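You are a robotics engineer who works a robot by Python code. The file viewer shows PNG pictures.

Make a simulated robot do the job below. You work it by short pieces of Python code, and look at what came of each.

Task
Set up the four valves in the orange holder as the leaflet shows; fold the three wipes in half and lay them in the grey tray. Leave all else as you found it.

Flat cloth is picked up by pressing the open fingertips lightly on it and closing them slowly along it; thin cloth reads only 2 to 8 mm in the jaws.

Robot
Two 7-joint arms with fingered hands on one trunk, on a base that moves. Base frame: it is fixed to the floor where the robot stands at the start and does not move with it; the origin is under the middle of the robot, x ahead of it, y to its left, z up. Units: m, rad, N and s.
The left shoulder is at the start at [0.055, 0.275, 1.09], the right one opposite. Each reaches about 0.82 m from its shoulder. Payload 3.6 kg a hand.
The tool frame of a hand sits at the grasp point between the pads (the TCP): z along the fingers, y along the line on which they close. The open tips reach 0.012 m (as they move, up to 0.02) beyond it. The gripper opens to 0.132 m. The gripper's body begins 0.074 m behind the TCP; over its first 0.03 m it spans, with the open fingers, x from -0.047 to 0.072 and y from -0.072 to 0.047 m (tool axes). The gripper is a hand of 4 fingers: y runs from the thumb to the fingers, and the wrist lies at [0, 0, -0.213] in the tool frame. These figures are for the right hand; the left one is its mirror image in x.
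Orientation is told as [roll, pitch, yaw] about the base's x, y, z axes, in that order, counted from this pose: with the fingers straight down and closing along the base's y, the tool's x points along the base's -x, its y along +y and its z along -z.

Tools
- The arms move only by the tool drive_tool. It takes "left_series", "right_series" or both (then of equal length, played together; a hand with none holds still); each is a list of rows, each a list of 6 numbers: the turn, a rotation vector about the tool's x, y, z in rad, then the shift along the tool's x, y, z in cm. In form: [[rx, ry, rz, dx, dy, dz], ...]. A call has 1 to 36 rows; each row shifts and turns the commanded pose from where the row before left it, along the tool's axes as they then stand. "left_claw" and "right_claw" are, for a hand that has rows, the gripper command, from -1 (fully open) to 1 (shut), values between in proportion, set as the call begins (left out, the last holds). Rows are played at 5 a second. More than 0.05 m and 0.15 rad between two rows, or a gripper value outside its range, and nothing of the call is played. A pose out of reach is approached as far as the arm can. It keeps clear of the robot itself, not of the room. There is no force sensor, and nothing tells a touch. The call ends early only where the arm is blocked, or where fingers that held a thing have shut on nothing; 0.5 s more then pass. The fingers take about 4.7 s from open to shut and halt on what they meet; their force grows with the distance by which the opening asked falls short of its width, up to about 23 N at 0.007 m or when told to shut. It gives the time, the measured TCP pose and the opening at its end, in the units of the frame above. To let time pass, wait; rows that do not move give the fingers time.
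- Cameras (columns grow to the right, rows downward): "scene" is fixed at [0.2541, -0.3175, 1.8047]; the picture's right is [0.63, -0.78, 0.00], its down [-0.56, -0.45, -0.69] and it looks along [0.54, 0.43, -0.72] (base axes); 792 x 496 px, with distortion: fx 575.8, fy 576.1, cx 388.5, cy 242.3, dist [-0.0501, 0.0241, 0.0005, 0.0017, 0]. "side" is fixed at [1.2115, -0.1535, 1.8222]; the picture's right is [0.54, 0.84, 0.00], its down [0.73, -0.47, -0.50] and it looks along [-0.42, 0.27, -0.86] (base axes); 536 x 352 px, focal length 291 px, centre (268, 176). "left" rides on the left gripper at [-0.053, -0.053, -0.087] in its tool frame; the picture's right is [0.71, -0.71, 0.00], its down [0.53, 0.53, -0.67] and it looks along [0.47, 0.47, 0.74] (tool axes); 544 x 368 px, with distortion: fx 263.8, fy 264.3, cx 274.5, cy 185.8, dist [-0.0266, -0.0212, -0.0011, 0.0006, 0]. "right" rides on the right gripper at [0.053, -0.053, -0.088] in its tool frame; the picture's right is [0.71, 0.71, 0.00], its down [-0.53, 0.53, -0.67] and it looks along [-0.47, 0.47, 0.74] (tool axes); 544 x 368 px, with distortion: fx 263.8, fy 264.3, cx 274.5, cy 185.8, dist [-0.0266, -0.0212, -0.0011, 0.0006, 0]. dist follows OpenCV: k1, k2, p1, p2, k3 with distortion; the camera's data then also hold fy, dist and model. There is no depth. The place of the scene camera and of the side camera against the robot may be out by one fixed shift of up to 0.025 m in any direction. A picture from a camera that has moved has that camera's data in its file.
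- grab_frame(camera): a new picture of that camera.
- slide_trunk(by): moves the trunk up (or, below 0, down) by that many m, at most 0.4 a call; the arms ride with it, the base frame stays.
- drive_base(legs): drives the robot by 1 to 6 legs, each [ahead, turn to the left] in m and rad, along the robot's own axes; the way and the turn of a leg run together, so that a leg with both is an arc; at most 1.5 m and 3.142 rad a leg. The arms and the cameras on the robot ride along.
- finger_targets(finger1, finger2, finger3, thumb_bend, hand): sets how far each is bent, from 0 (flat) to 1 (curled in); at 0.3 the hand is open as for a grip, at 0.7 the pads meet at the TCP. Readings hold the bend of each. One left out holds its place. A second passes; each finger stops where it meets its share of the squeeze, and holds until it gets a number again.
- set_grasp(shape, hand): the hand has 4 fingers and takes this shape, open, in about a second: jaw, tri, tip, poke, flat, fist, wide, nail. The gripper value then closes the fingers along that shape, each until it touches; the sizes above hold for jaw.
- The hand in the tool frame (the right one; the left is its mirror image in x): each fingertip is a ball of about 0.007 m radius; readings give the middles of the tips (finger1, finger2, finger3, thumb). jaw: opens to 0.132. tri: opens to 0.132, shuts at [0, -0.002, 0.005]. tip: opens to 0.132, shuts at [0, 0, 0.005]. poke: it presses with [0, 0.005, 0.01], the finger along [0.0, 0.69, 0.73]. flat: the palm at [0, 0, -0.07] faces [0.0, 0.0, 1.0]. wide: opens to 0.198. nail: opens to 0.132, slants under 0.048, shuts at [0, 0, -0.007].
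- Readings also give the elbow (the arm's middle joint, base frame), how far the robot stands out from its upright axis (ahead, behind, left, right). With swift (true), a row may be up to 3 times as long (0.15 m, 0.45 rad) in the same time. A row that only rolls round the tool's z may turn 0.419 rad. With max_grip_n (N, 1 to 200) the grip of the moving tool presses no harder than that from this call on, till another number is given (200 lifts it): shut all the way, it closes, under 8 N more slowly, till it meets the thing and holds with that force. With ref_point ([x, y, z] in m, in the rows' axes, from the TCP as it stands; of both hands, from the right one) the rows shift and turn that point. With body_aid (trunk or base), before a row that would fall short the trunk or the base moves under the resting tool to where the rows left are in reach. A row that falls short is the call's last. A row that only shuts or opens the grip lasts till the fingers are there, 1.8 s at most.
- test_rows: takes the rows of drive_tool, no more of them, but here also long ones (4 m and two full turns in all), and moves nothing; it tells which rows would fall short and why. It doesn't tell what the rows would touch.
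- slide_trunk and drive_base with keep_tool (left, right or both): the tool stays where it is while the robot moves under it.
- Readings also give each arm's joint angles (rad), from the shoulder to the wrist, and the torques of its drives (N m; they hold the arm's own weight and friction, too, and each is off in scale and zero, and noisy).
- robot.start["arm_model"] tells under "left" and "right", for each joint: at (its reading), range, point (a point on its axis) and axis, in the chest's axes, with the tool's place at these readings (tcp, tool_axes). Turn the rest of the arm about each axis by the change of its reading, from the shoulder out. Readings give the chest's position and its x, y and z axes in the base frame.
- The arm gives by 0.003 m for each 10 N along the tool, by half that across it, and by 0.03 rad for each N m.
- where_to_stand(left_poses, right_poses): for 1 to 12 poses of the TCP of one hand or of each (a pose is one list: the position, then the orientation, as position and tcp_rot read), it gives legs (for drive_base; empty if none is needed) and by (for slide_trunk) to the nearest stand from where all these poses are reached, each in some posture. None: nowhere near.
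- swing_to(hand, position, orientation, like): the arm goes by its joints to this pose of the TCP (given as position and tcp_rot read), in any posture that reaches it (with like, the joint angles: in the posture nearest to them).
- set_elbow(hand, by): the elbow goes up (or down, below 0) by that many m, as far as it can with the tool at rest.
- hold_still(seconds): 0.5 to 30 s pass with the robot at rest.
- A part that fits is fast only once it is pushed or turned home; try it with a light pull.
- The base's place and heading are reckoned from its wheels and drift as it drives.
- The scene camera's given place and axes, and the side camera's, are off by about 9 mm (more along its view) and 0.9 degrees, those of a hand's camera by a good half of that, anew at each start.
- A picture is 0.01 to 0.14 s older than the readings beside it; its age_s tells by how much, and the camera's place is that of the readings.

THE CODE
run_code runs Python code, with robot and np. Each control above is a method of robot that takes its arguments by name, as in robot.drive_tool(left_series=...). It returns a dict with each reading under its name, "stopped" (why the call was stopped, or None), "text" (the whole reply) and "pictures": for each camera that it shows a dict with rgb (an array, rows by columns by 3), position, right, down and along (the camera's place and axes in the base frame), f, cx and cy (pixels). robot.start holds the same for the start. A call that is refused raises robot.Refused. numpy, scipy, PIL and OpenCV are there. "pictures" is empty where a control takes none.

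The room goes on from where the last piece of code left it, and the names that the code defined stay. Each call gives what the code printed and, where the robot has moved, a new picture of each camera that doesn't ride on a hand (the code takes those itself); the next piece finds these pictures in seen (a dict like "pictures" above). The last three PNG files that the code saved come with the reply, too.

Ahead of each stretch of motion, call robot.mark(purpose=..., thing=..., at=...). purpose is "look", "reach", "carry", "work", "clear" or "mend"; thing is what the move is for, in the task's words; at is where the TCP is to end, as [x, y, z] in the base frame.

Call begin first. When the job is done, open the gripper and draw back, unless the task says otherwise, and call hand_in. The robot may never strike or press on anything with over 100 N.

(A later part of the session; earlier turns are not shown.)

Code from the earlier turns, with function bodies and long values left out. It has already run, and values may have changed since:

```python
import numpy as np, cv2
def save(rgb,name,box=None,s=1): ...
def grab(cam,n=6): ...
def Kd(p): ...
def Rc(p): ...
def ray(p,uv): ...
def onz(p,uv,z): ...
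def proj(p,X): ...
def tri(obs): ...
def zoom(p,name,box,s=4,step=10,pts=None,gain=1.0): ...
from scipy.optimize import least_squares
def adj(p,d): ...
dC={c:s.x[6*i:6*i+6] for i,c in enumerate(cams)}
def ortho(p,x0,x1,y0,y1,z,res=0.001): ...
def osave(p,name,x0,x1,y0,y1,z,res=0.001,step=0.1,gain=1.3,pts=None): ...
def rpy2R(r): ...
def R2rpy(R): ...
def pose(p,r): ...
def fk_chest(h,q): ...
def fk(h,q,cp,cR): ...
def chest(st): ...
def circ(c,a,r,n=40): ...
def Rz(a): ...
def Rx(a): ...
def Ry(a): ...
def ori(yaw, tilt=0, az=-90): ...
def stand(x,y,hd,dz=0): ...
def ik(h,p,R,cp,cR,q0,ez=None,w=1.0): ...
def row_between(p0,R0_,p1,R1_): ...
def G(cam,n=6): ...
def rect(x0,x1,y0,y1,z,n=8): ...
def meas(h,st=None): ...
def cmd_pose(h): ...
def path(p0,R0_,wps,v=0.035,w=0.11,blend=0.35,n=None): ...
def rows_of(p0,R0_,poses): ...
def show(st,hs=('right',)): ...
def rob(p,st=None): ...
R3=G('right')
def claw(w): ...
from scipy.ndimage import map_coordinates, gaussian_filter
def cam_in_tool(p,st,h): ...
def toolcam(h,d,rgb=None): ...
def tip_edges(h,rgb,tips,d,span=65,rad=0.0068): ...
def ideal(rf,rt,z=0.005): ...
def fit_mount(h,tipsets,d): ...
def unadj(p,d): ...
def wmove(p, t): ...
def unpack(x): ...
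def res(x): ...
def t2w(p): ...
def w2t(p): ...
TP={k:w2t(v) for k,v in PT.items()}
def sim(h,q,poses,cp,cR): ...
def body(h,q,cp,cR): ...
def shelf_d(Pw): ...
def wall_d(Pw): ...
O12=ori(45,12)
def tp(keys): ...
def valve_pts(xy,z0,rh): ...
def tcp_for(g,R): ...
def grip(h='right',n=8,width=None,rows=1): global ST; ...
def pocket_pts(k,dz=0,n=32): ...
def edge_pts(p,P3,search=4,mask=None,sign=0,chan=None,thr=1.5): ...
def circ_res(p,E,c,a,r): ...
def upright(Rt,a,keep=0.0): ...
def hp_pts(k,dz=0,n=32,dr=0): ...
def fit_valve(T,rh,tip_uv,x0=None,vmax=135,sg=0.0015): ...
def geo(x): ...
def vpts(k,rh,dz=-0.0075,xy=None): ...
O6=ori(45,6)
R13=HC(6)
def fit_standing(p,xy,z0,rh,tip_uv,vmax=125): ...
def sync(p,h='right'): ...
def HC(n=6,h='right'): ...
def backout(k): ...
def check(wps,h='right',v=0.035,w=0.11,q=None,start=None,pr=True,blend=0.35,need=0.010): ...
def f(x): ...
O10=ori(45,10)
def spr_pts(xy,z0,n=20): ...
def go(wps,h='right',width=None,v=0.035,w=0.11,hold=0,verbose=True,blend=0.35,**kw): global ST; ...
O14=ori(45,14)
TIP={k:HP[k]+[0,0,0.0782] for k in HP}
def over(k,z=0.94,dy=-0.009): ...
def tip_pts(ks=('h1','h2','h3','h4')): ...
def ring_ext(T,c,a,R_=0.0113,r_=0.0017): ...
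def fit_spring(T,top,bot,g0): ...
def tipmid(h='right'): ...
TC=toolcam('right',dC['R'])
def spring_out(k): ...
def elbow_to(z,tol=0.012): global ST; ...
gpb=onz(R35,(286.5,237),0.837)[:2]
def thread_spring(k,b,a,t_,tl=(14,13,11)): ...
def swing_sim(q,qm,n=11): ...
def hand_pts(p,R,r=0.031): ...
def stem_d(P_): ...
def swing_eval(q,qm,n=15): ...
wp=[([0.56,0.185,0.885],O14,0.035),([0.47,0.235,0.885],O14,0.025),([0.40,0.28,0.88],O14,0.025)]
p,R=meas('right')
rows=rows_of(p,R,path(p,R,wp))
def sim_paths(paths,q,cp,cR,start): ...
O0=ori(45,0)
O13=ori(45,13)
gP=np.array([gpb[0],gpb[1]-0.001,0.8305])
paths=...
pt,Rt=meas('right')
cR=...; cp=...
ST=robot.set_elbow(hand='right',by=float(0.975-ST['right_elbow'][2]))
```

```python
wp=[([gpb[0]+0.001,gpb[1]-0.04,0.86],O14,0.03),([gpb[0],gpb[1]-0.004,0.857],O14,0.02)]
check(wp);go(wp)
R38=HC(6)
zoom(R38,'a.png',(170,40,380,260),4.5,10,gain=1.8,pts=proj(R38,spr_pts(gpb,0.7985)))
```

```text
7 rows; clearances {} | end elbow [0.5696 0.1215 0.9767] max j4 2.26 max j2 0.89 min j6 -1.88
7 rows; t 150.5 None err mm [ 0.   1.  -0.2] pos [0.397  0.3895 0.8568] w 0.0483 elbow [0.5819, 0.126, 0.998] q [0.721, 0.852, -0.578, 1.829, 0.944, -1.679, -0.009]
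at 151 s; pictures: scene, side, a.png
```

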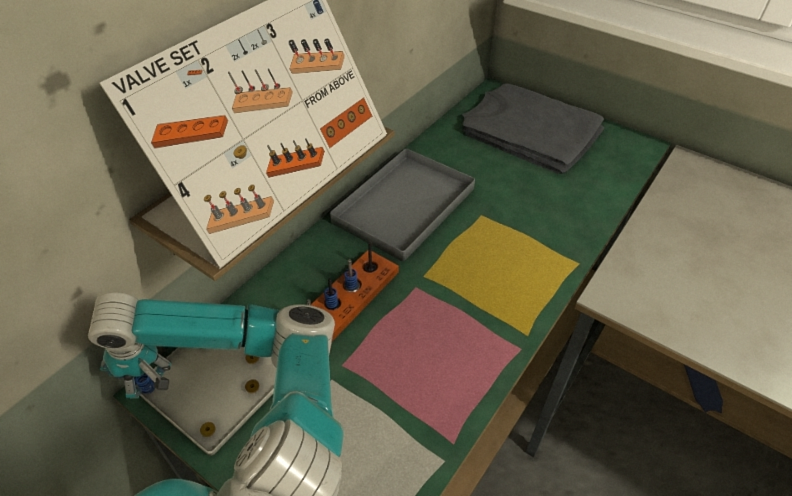

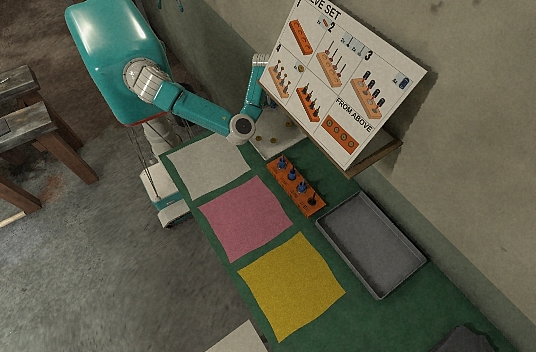

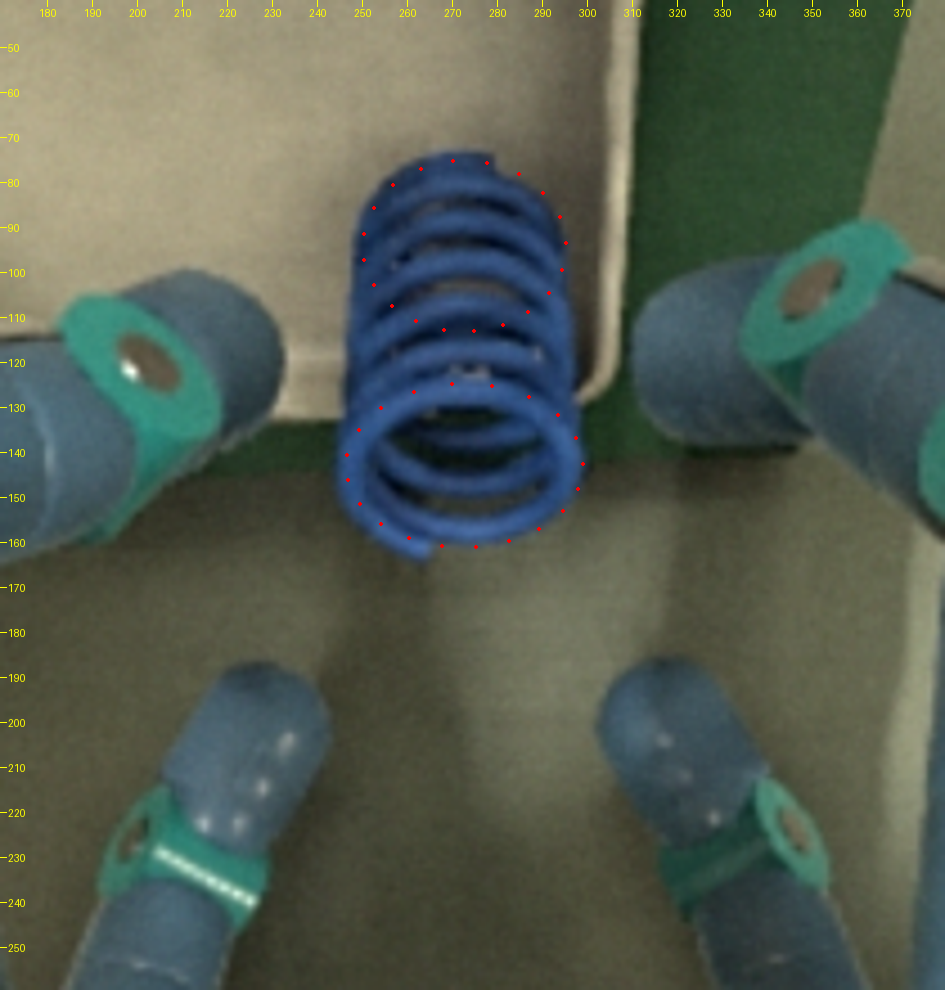

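```python
g=tcp_for([gpb[0]+0.0004,gpb[1]-0.001,0.826],O12)
wp=[(g+[0,0,0.016],O12,0.012),(g,O12,0.012)]
check(wp);go(wp)
grip(n=5)
robot.mark(purpose='carry',thing='spring',at=[0.889,0.247,0.848])
pt,Rt=meas('right');O16=ori(45,16)
wp=[(pt+[0.003,-0.003,0.02],O14,0.014),([0.50,0.275,0.853],O14,0.035),([0.60,0.218,0.868],O14,0.035),([0.66,0.205,0.938],O14),([0.86,0.213,0.94],O16),(over('h4'),O16,0.025)]
check(wp)
cp,cR=chest(ST);print(sim_paths([wp],ST['right_joint angles'],cp,cR,(pt,Rt)))
```

```text
4 rows; clearances {('palm', 'wall'): (0.0257, 3)} | end elbow [0.5765 0.1244 0.9893] max j4 1.81 max j2 0.84 min j6 -1.67
4 rows; t 151.8 None err mm [ 0.1 -1.2 -0.2] pos [0.3974 0.3893 0.8307] w 0.0483 elbow [0.578, 0.123, 0.9891] q [0.702, 0.829, -0.607, 1.778, 0.922, -1.646, -0.03]
grip: t 153.5 None w 0.0179 [[0.0185, 0.0001, 0.0062], [0.0005, 0.0178, 0.0073], [-0.0177, -0.0002, 0.0052], [-0.0002, -0.0173, 0.006]] pos [0.3974, 0.3898, 0.8314]
23 rows; clearances {('wrist', 'shelf'): (0.0153, 7), ('neck', 'shelf'): (0.0284, 22), ('palm', 'wall'): (0.027, 0)} | end elbow [ 0.6921 -0.0284  1.1212] max j4 2.18 max j2 1.52 min j6 -1.66
['j2max 1.52 j4 0.87-2.18 j6 -1.66 sh 0.015 el 0.99-1.13']
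at 153 s; pictures: scene, side
```

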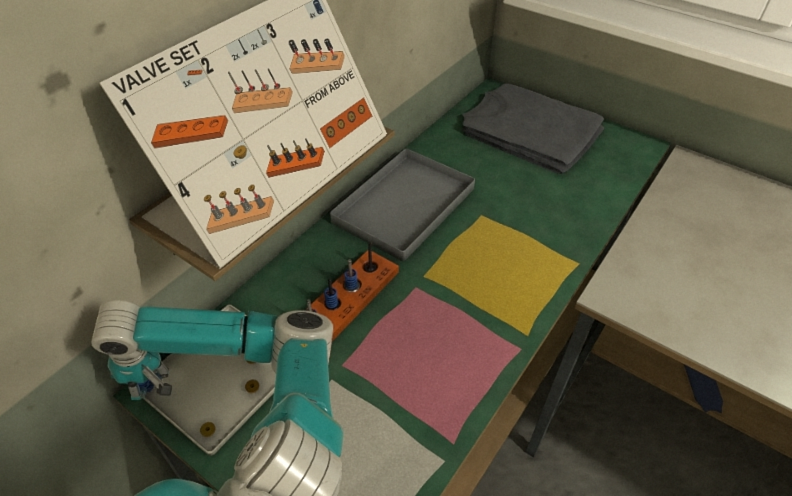

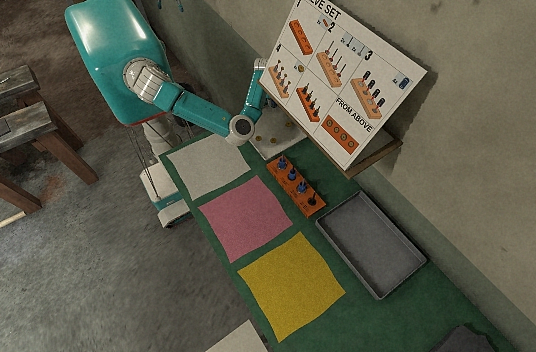

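```python
go(wp)
R39=HC(8)
zoom(R39,'a.png',(150,10,400,240),4.5,10,gain=1.6,pts=proj(R39,np.vstack([tip_pts(('h4','h3')),hp_pts('h4')])))
```

```text
23 rows; t 158.6 None err mm [-0.  -0.6 -2.1] pos [0.89   0.2397 0.9379] w 0.0179 elbow [0.6912, -0.027, 1.117] q [0.206, 1.477, 0.073, 0.864, 1.515, -1.475, -1.44]
at 159 s; pictures: scene, side, a.png
```

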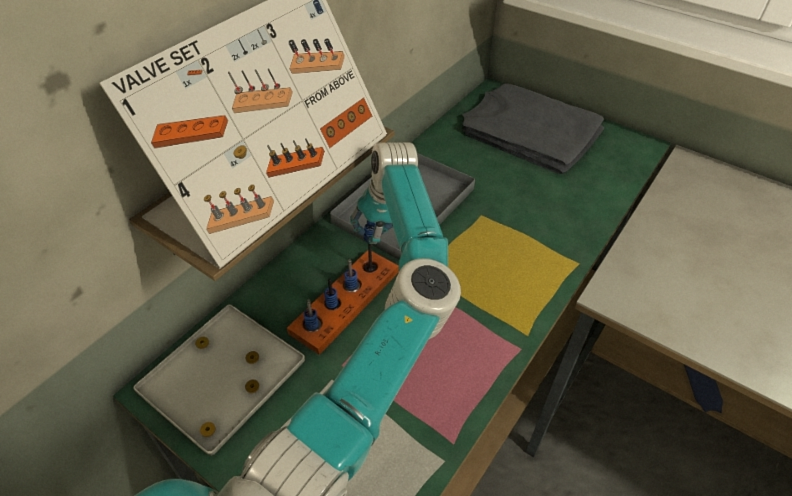

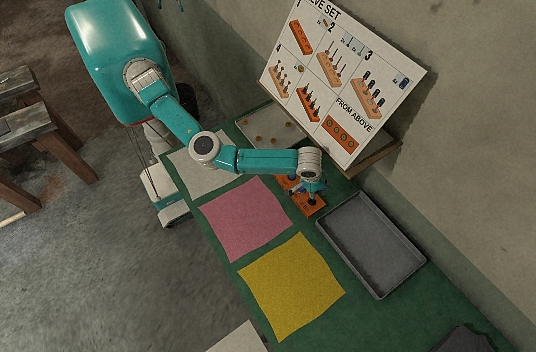

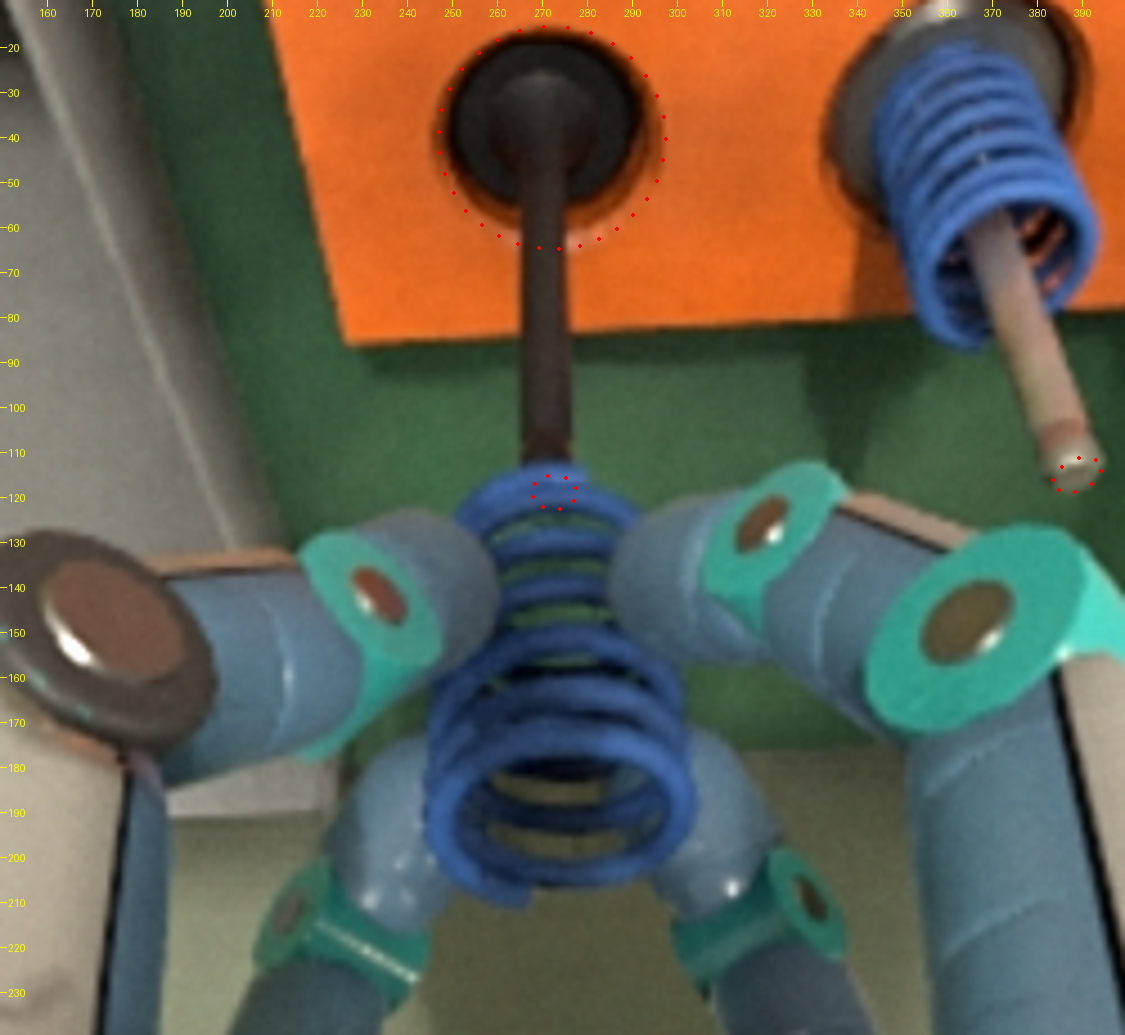

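```python
TIP['h4']=TIP['h4']+[0.0008,-0.001,0]
b,a,t_=fit_spring(TC,[243.5,304.3,173,209],(271.5,113.5),tipmid())
pt,Rt=meas('right');print('bottom',pt+Rt@b,'axis',Rt@a,TIP['h4'])
thread_spring('h4',b,a,t_,(16,15,12))
grip(width=0.046,n=5)
R40=HC(6)
zoom(R40,'a.png',(190,70,360,300),4,10,gain=1.7,pts=proj(R40,np.vstack([tip_pts(['h4']),spr_pts(TIP['h4'][:2],TIP['h4'][2]-0.081)])))
# the retainer's shape, from pictures already taken
zoom(R13,'b.png',(300,170,370,230),12,10,gain=2.2)
zoom(R3,'c.png',(170,185,290,250),10,10,gain=1.6)
```

```text
spring fit [-0.0017  0.0018  0.1344 -0.1731  0.0242] 4.6
bottom [0.8905 0.2448 0.9096] axis [ 0.0254  0.0585 -0.998 ] [0.8908 0.2482 0.8945]
final axis [ 0.0268 -0.0047 -0.9996]
12 rows; clearances {('wrist', 'shelf'): (0.0209, 6), ('neck', 'shelf'): (0.0283, 0)} | end elbow [0.6804 0.001  1.0753] max j4 0.86 max j2 1.47 min j6 -1.47
12 rows; t 161.5 None err mm [-0.4  0.9  0.9] pos [0.8898 0.2448 0.851 ] w 0.0184 elbow [0.681, -0.0001, 1.075] q [0.318, 1.326, -0.049, 0.726, 1.396, -1.391, -1.52]
grip: t 162.6 None w 0.0455 [[0.0288, -0.0005, 0.0059], [0.0003, 0.0301, 0.0043], [-0.0293, 0.0005, 0.0047], [-0.0003, -0.0294, 0.0049]] pos [0.8906, 0.2446, 0.8506]
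at 163 s; pictures: scene, side, a.png, b.png, c.png
```

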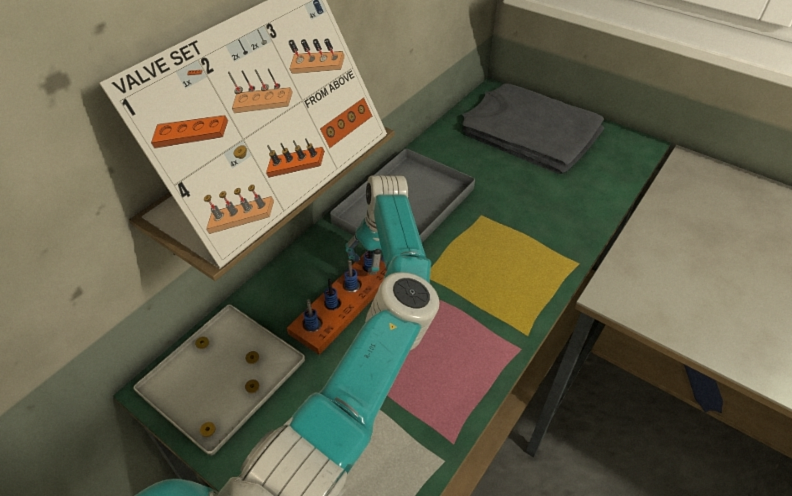

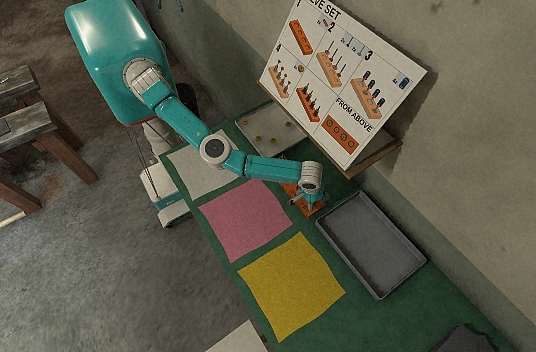

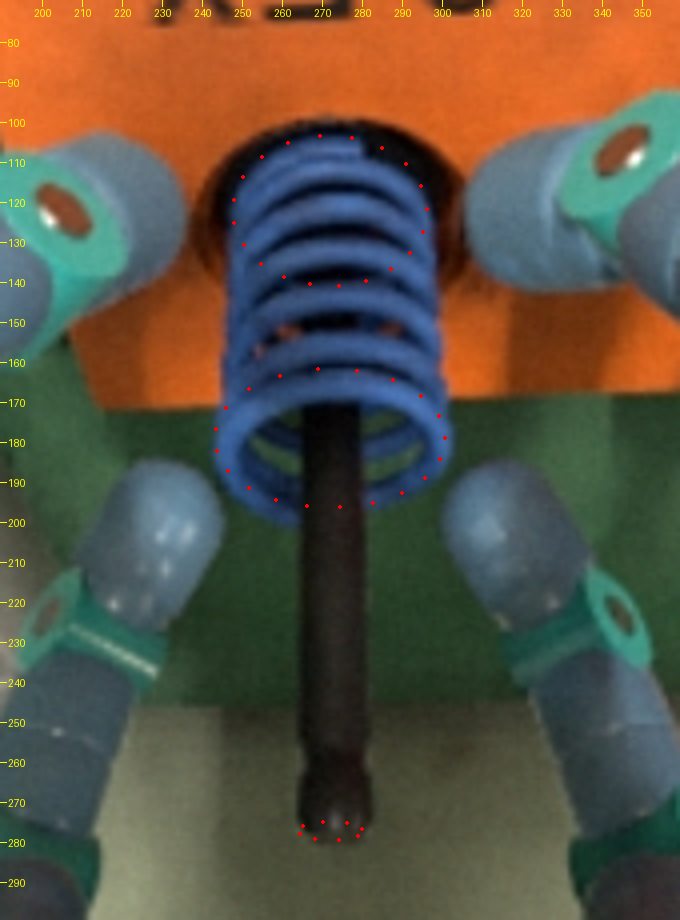

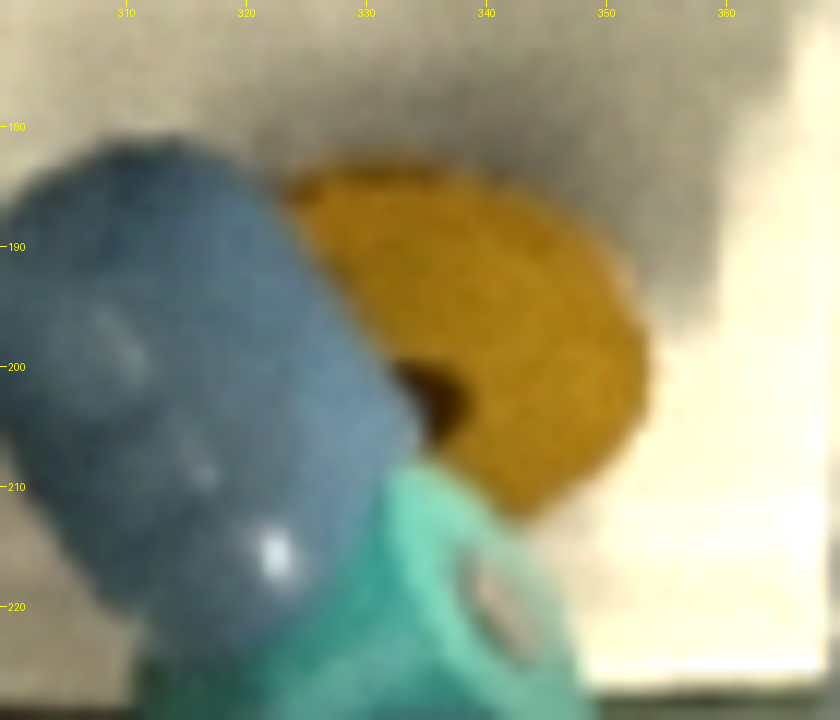

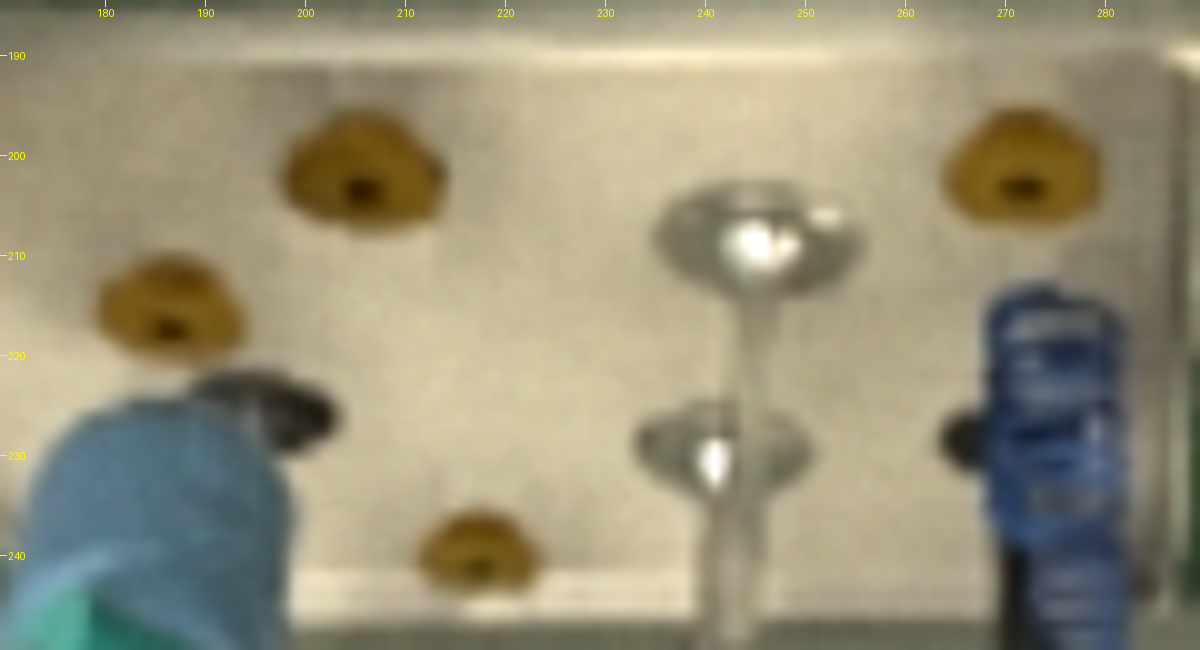

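```python
O7=ori(45,7)
pt,Rt=meas('right')
w1=[(pt+[0.0,-0.002,0.02],O14,0.012),([pt[0]-0.006,0.185,0.874],O12,0.025)]
gp=TP['Rb'][:2]+[-0.0005,0]
w2=[([0.62,0.187,0.868],O10,0.04),([gp[0]+0.015,gp[1]-0.012,0.848],O7,0.035),([gp[0],gp[1]-0.001,0.836],O7,0.02)]
q,e=check(w1);check(w2,q=q,start=e)
robot.mark(purpose='clear',thing='spring',at=[0.884,0.185,0.874]);go(w1,width=0.044)
robot.mark(purpose='reach',thing='retainer',at=[float(gp[0]),float(gp[1]),0.812]);check(w2);go(w2)
R41=HC(10)
def ret_pts(c,a=(0,0,1)): return np.vstack([circ(c,a,0.014,28),circ(c,a,0.004,10)])
zoom(R41,'a.png',(215,70,335,190),8,10,gain=1.7,pts=proj(R41,ret_pts([*gp,0.808])))
```

```text
6 rows; clearances {('wrist', 'shelf'): (0.0287, 1)} | end elbow [ 0.6937 -0.0765  1.0965] max j4 1.02 max j2 1.43 min j6 -1.39
14 rows; clearances {('wrist', 'shelf'): (0.0282, 10)} | end elbow [ 0.6846 -0.0321  1.0656] max j4 2.18 max j2 1.52 min j6 -1.44
6 rows; t 164.2 None err mm [ 0.   0.2 -0.1] pos [0.8844 0.1852 0.8739] w 0.0437 elbow [0.694, -0.078, 1.1021] q [-0.152, 1.449, 0.188, 1.025, 1.592, -1.347, -1.414]
14 rows; clearances {('wrist', 'shelf'): (0.0281, 10)} | end elbow [ 0.6861 -0.0304  1.0731] max j4 2.18 max j2 1.58 min j6 -1.41
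14 rows; t 167.1 None err mm [-0.8 -1.1  1. ] pos [0.5242 0.2336 0.837 ] w 0.0437 elbow [0.687, -0.032, 1.076] q [0.15, 1.389, -0.321, 2.182, 1.223, -1.408, -0.082]
at 167 s; pictures: scene, side, a.png
```

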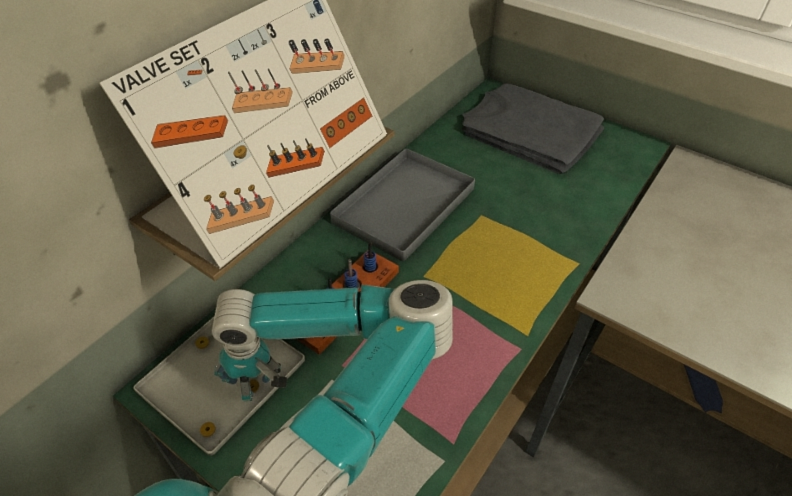

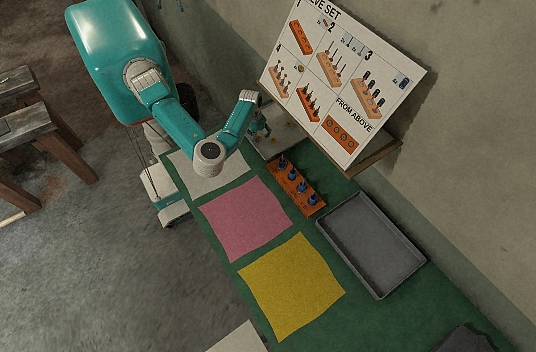

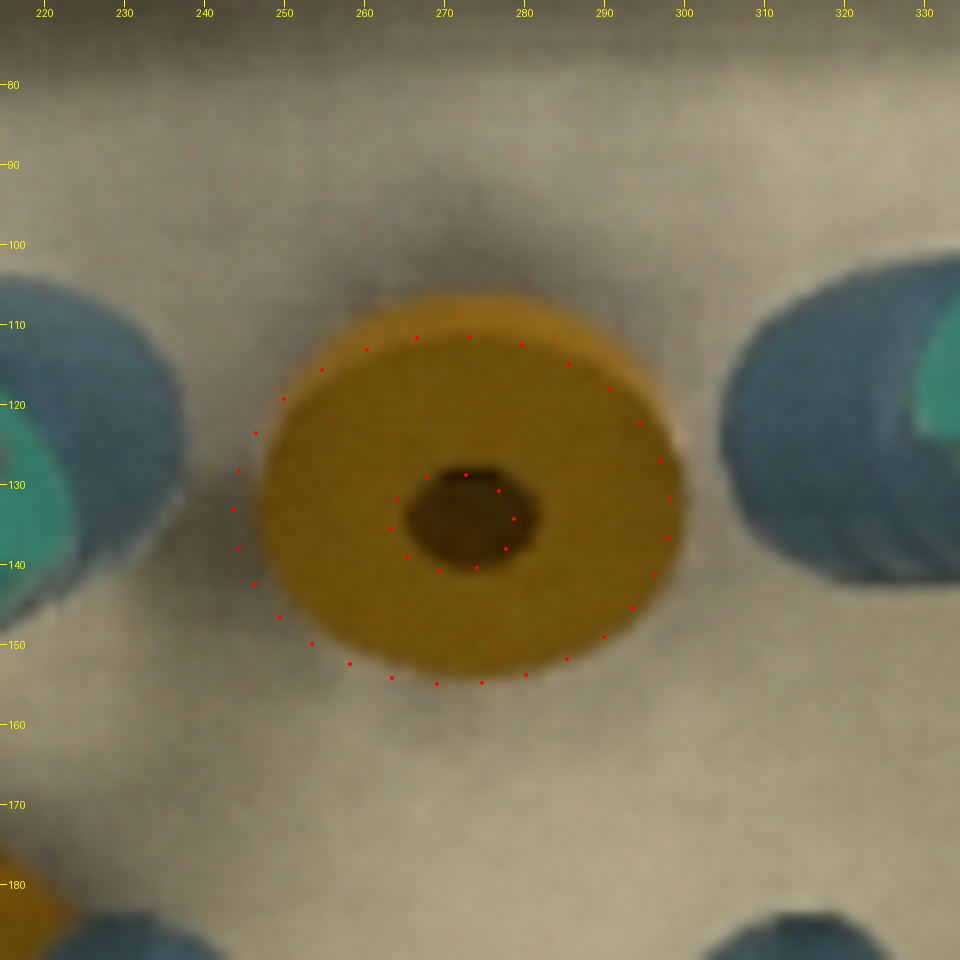

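```python
def brass(rgb):
    im=rgb.astype(float); return (im[...,0]-im[...,2])/(im[...,0]+im[...,2]+8)
def ret_edges(p,c,a,R=0.014,t=0.004,r=0.0045,sr=3,occl=True):
    """edges of the flange's silhouette (far arc = top edge, near arc = bottom edge) and of the hole"""
    a=np.array(a,float); c=np.array(c,float); im=p['rgb'].astype(float)
    B=brass(p['rgb']); Y=im.mean(2); blue=(im[...,2]-im[...,0])/(im[...,2]+im[...,0]+8)
    out={}
    toc=p['position']-c; toc=toc-a*(toc@a); toc/=np.linalg.norm(toc)
    for nm,cc,rr,n in (('far',c,R,90),('near',c-a*t,R,90),('hole',c,r,36)):
        P3=circ(cc,a,rr,n); side=((P3-cc)@toc)/rr; uv=proj(p,P3); tg=np.roll(uv,-1,0)-np.roll(uv,1,0); nr=np.c_[tg[:,1],-tg[:,0]]; nr/=np.linalg.norm(nr,axis=1)[:,None]
        if np.mean(np.sum(nr*(uv-uv.mean(0)),1))<0: nr=-nr
        E=[]; s=np.linspace(-sr-1.5,sr+1.5,int(8*sr)+13)
        for i in range(n):
            if nm=='far' and side[i]>0.12: continue
            if nm=='near' and side[i]<0.25: continue
            Q=uv[i]+np.outer(s,nr[i]); co=[Q[:,1],Q[:,0]]
            if nm=='hole':
                val=np.log(map_coordinates(Y,co,order=1)+5); g=np.gradient(gaussian_filter(val,2)); thr=0.012
            else:
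                val=map_coordinates(B,co,order=1)
                if occl and (map_coordinates(blue,co,order=1)[-1]>0.0 and nm=='near'): continue
                # mix fraction in linear colour between the inner and outer colours
                col=np.array([map_coordinates(im[...,k],co,order=1) for k in range(3)]).T; ci,cx_=col[:3].mean(0),col[-3:].mean(0)
                if val[:3].mean()<0.45 or val[-3:].mean()>0.35: continue
                dvec=cx_-ci; g=np.gradient(gaussian_filter((col-ci)@dvec/(dvec@dvec),2)); thr=0.03
            j=np.argmax(g[3:-3])+3
            if g[j]>thr:
                dj=0.5*(g[j-1]-g[j+1])/(g[j-1]-2*g[j]+g[j+1]-1e-12); E.append(uv[i]+nr[i]*(s[j]+np.clip(dj,-1,1)*(s[1]-s[0])))
        out[nm]=np.array(E).reshape(-1,2)
    return out
def ret_res(p,E,c,a,R,t,r):
    o=[]
    for nm,cc,rr in (('far',c,R),('near',c-np.array(a)*t,R),('hole',c,r)):
        if len(E[nm]): o+=list(circ_res(p,E[nm],cc,a,rr)/0.0002)
    return np.array(o)
UP=np.array([0,0,1.])
def fit_ret_stand(p,c,R=0.014,t=0.004,r=0.0045,free=True):
    x=np.r_[c,t,r]
    for sr in (5,2,1.5):
        E=ret_edges(p,x[:3],UP,R,x[3],x[4],sr)
        s=least_squares(lambda x:np.r_[ret_res(p,E,x[:3],UP,R,x[3],x[4]),(x[3:]-[t,r])/(0.01 if free else 0.00003)],x,loss='soft_l1',x_scale=0.001);x=s.x
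    print('retainer',np.round(x,5),'rms',round(float(np.sqrt(np.mean(s.fun**2))),2),{k:len(v) for k,v in E.items()}); return x,E
x41,E41=fit_ret_stand(R41,[gp[0]-0.0013,gp[1],0.808])
zoom(R41,'a.png',(235,95,315,165),11,10,gain=1.7,pts=np.vstack(list(E41.values())))
```

```text
retainer [0.5237 0.237  0.806  0.0043 0.0041] rms 1.53 {'far': 49, 'near': 38, 'hole': 36}
at 167 s; pictures: a.png
```

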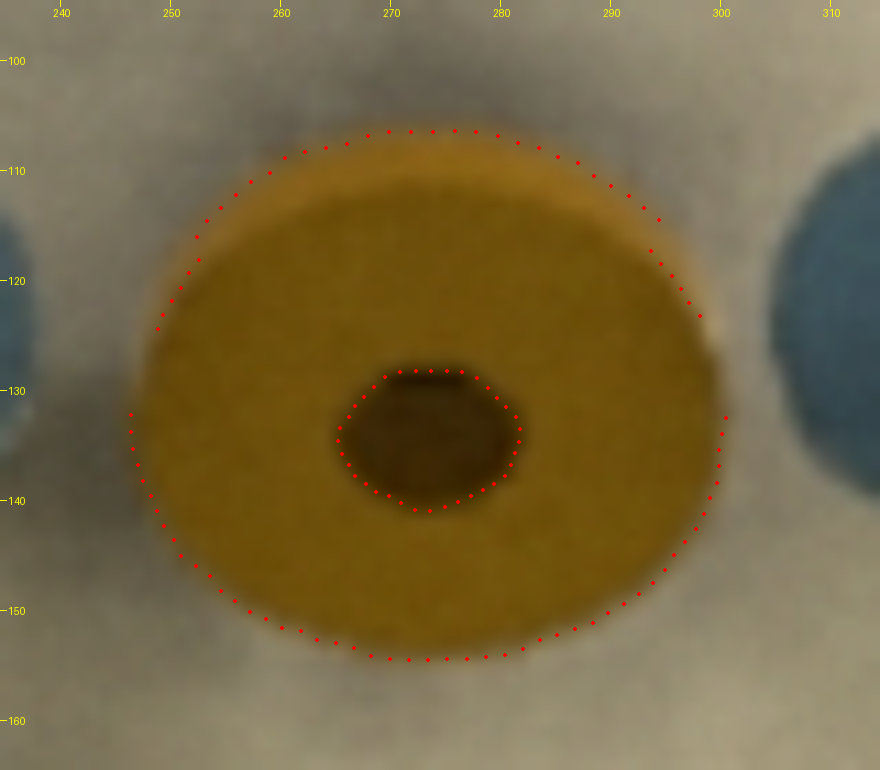

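```python
O5=ori(45,5)
g=tcp_for([x41[0],x41[1]-0.0005,0.8075],O5)
wp=[(g+[0,0,0.012],O5,0.012),(g,O5,0.008)]
check(wp);go(wp)
R42=HC(10)
x42,E42=fit_ret_stand(R42,x41[:3])
def f(x): return np.r_[ret_res(R41,E41,x[:3],UP,x[3],x[4],x[5]),ret_res(R42,E42,x[:3],UP,x[3],x[4],x[5])]
s=least_squares(f,np.r_[x41[:3],0.014,0.004,0.004],loss='soft_l1',x_scale=0.001);print('two views',np.round(s.x,5));x2=s.x
zoom(R42,'a.png',(225,110,325,210),9,10,gain=1.7,pts=np.vstack(list(E42.values())))
```

```text
4 rows; clearances {} | end elbow [ 0.6807 -0.0236  1.0561] max j4 2.16 max j2 1.37 min j6 -1.44
4 rows; t 168.1 None err mm [-0.1  0.3  3.6] pos [0.5236 0.2364 0.8161] w 0.0444 elbow [0.681, -0.0222, 1.0589] q [0.195, 1.33, -0.391, 2.119, 1.194, -1.436, -0.106]
retainer [0.5238 0.2363 0.8072 0.0042 0.0041] rms 1.04 {'far': 49, 'near': 37, 'hole': 36}
two views [0.5237 0.2327 0.8114 0.0133 0.0041 0.0039]
at 168 s; pictures: scene, side, a.png
```

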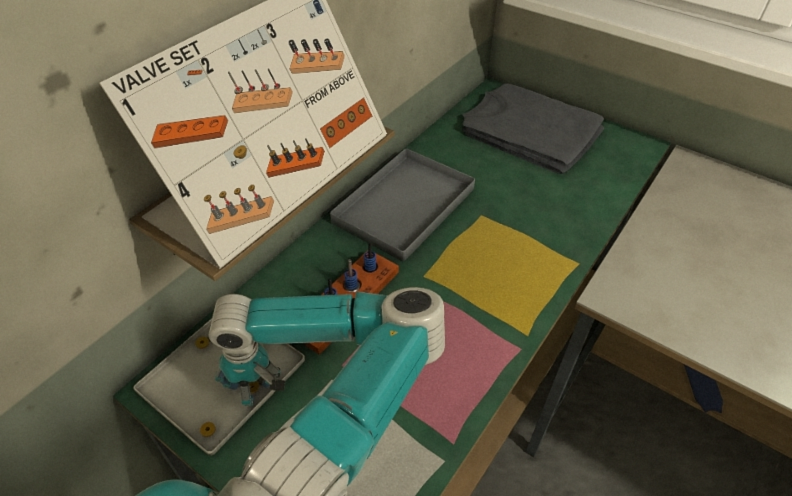

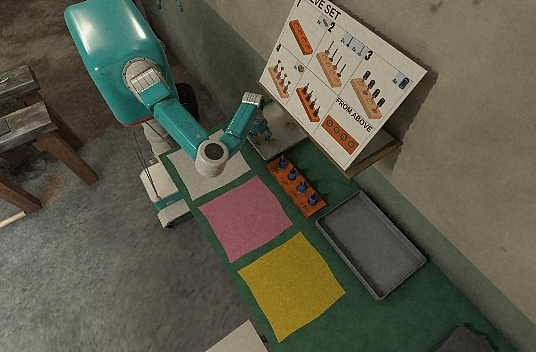

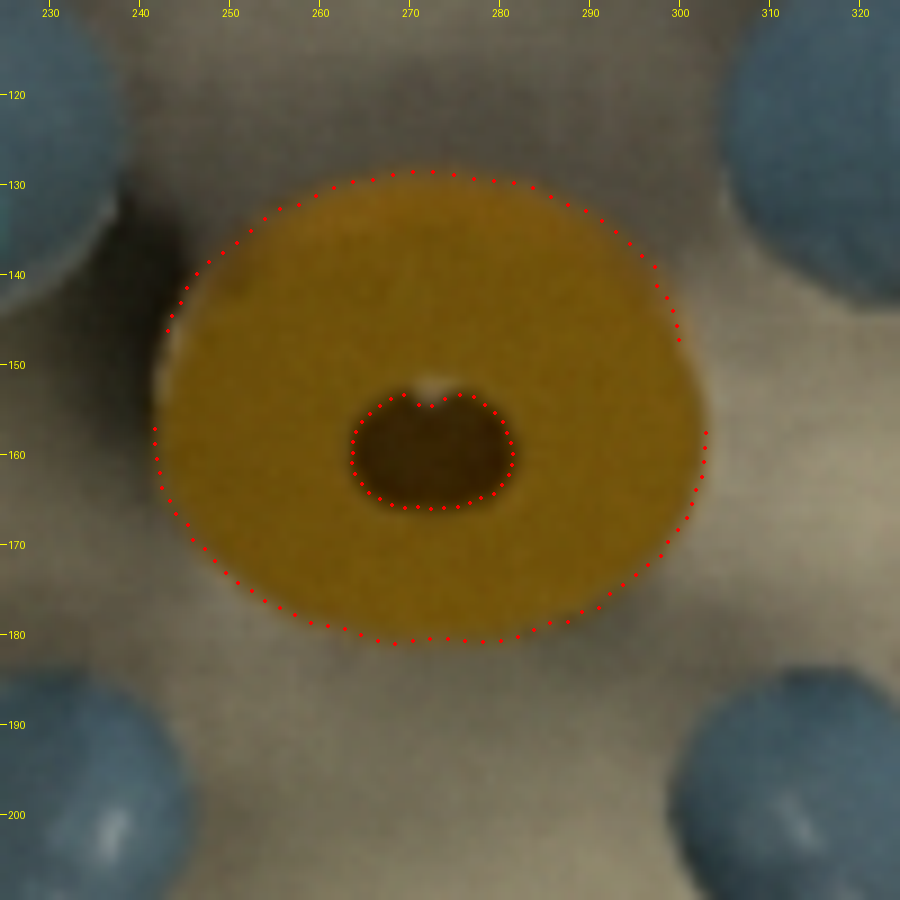

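```python
pc,Rc_=cmd_pose('right');pt,Rt=meas('right');print('cmd',pc,R2rpy(Rc_),'meas',pt,R2rpy(Rt))
print(ST['right_joint torques'],ST['right_fingertips'],ST['chest position'])
R43=HC(6);zoom(R43,'a.png',(150,60,400,280),4.5,10,gain=1.8)
```

```text
cmd [0.5238 0.2357 0.812 ] [ 0.0593 -0.0588  0.7854] meas [0.5236 0.2364 0.8161] [ 0.0568 -0.0619  0.7856]
[3.69, 6.51, 1.89, 0.84, -0.26, 0.01, -0.04] [[0.0288, -0.0005, 0.0059], [0.0001, 0.0299, 0.0047], [-0.0293, 0.0005, 0.0047], [-0.0004, -0.0293, 0.005]] [0.0995, -0.0994, 1.1369]
at 168 s; pictures: scene, side, a.png
```

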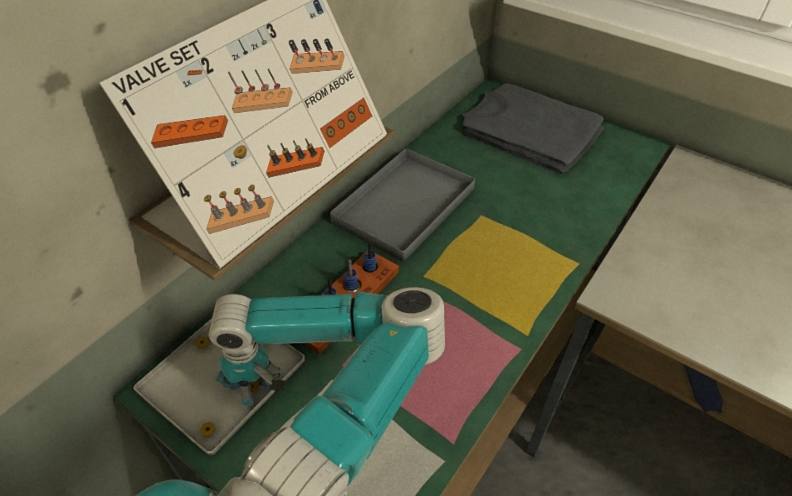

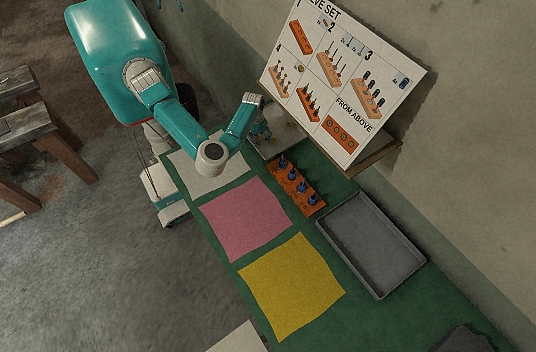

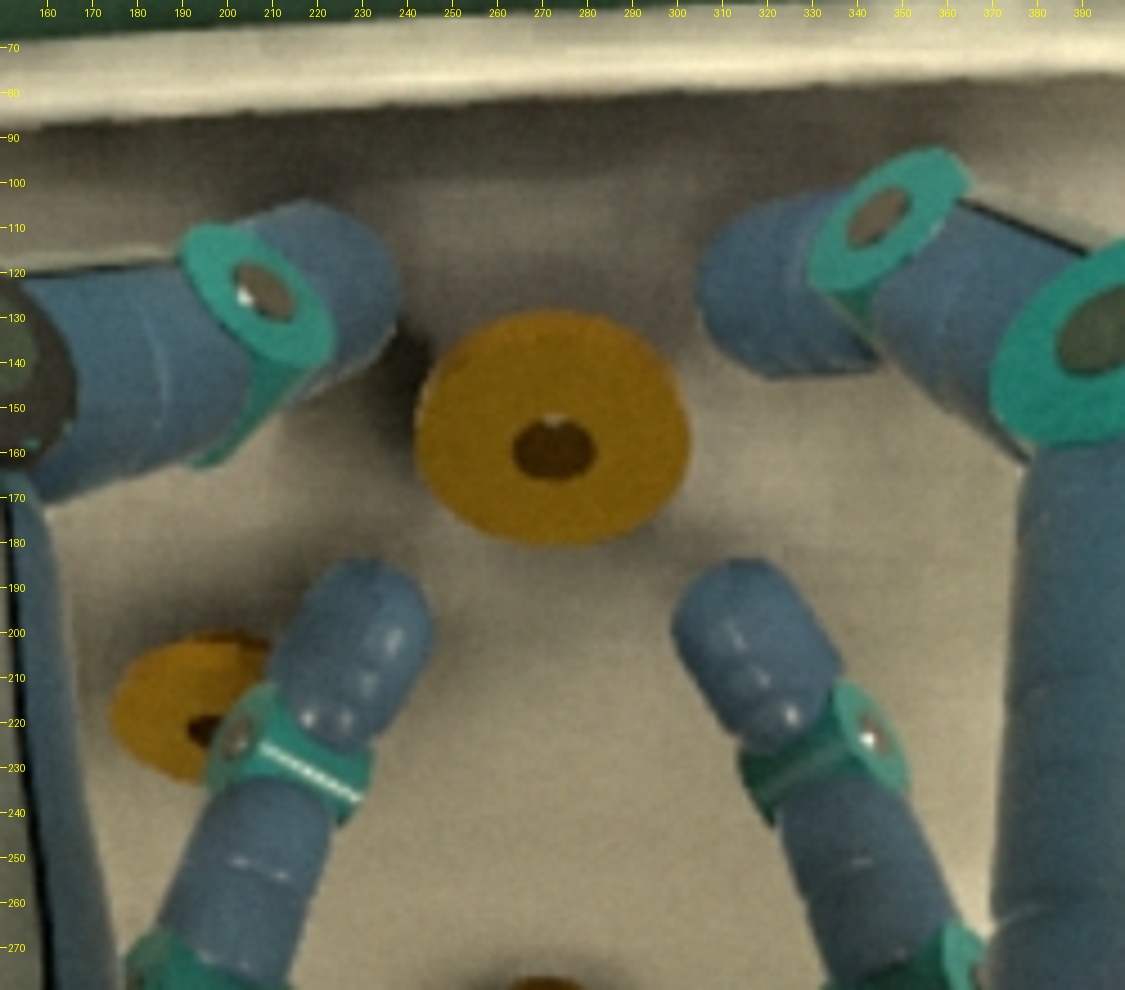

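```python
ST=robot.hold_still(seconds=0.5);R44=HC(10);print(meas('right')[0],ST['right_joint torques'],ST['right_fingertips'],ST['chest position'])
x44,E44=fit_ret_stand(R44,x42[:3])
```

```text
[0.5236 0.2364 0.8159] [3.86, 7.11, 2.2, 1.0, -0.2, 0.02, 0.05] [[0.0288, -0.0005, 0.0059], [0.0001, 0.0299, 0.0047], [-0.0293, 0.0005, 0.0047], [-0.0004, -0.0293, 0.005]] [0.0996, -0.0992, 1.1368]
retainer [0.5237 0.2367 0.807  0.0044 0.0041] rms 1.08 {'far': 49, 'near': 37, 'hole': 36}
at 169 s; pictures: scene, side
```

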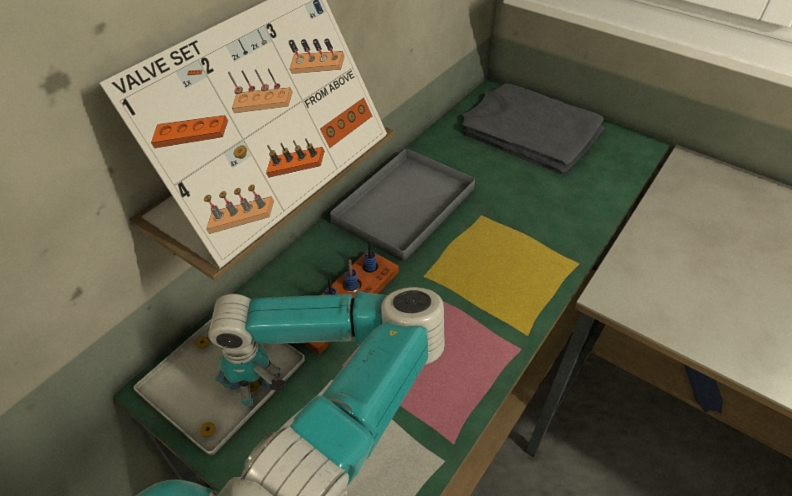

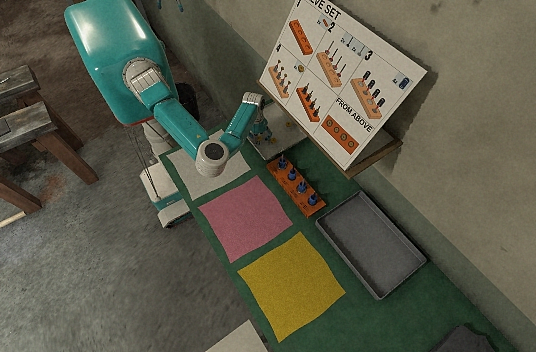

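```python
def grav_cols(h,q,cp,cR):
    p,R,pts,axs=fk(h,q,cp,cR); cols=[]
    for P_,n in ((pts[3],3),(pts[5],5),(p,7)):
        cols.append([np.cross(P_-pts[i],[0,0,9.81])@axs[i] if i<n else 0 for i in range(7)])
    return np.array(cols).T
s0=robot.start
A=grav_cols('right',s0['right_joint angles'],*chest(s0));tau=(np.array(s0['right_joint torques'])+[11.84,4.63,4.92,-0.85,0.1,-0.07,-0.01])/2
m_=np.linalg.lstsq(A[:4,:2],tau[:4],rcond=None)[0];print('masses',m_,A[:,:2]@m_,tau)
AL=grav_cols('left',s0['left_joint angles'],*chest(s0));print('left',np.linalg.lstsq(AL[:4,:2],np.array(s0['left_joint torques'])[:4],rcond=None)[0])
B_=grav_cols('right',ST['right_joint angles'],*chest(ST));print('expected',B_[:,:2]@m_,'read',ST['right_joint torques'],'per N up',-B_[:,2]/9.81)
```

```text
masses [2.7186 1.362 ] [11.5587  4.2088  4.7041 -0.8541 -0.0001  0.      0.    ] [11.57   4.14   4.815 -0.43   0.1   -0.075  0.005]
left [1.9879 2.0545]
expected [ 5.2928  9.9715  4.4083  1.1874 -0.0001  0.      0.    ] read [3.86, 7.11, 2.2, 1.0, -0.2, 0.02, 0.05] per N up [-0.3023 -0.1553 -0.2914 -0.0922  0.0112 -0.0129 -0.    ]
at 169 s; pictures: none, as the robot has not moved
```

```python
CMD={'right':(pc,Rc_)}
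def go(wps,h='right',width=None,v=0.035,w=0.11,hold=0,verbose=True,blend=0.35,**kw):
    global ST
    p,R=CMD[h]; poses=path(p,R,wps,v,w,blend); rows=rows_of(p,R,poses)+[[0.]*6]*hold
    a={h+'_series':rows}; a.update(kw)
    if width is not None: a[h+'_claw']=claw(width)
    ST=robot.drive_tool(**a); HC(3,h)
    CMD[h]=poses[-1] if ST['stopped'] is None else cmd_pose(h)
    if verbose:
        print(len(rows),'rows; t',ST['clock'],ST['stopped'],'err mm',np.round((meas(h)[0]-poses[-1][0])*1000,1),'pos',meas(h)[0],'w',ST[h+'_grip_width'],'elbow',ST[h+'_elbow'],'q',ST[h+'_joint angles'],'tau',ST[h+'_joint torques'][:4])
    return ST
RR_=0.0134
x44,E44=fit_ret_stand(R44,x2[:3],R=RR_)
O3=ori(45,3)
go([([x44[0],x44[1]-0.0003,0.8158],O3,0.003)],width=0.038)
R45=HC(8);x45,E45=fit_ret_stand(R45,x44[:3],R=RR_)
pt,Rt=meas('right');print('top centre in tool frame',Rt.T@(x45[:3]-pt))
```

```text
retainer [0.5237 0.2332 0.8109 0.0042 0.0039] rms 1.03 {'far': 49, 'near': 37, 'hole': 36}
3 rows; t 169.9 stopped in row 3 (right hand): the held thing left the tool; the commanded pose is now the measured one err mm [ 0.4 -0.   0.3] pos [0.5241 0.2329 0.8161] w 0.0375 elbow [0.6809, -0.021, 1.0601] q [0.202, 1.332, -0.393, 2.11, 1.225, -1.454, -0.115] tau [5.32, 8.57, 4.27, 2.13]
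retainer [0.5253 0.2323 0.8117 0.0039 0.0039] rms 0.76 {'far': 49, 'near': 37, 'hole': 36}
top centre in tool frame [-0.0003 -0.0014  0.0044]
at 170 s; pictures: scene, side
```

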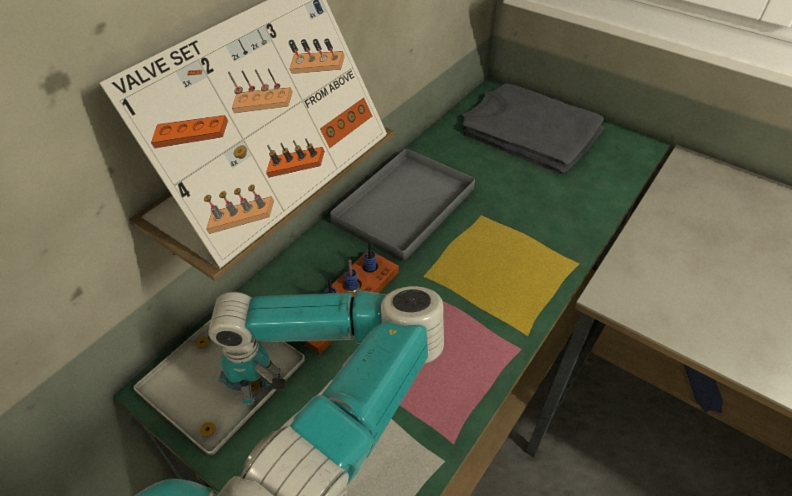

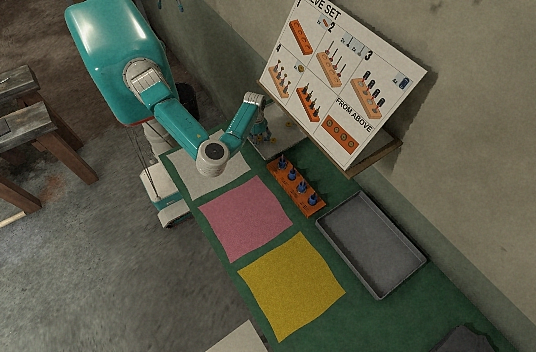

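```python
grip(n=5)
R46=HC(8);T46=toolcam('right',dC['R'],R46['rgb'])
zoom(R46,'a.png',(200,100,350,230),7,10,gain=1.8)
```

```text
grip: t 171.2 None w 0.0223 [[0.0189, 0.0002, 0.0057], [0.0004, 0.017, 0.0049], [-0.0186, -0.0005, 0.0064], [0.0005, -0.0182, 0.005]] pos [0.524, 0.233, 0.8159]
at 171 s; pictures: scene, side, a.png
```

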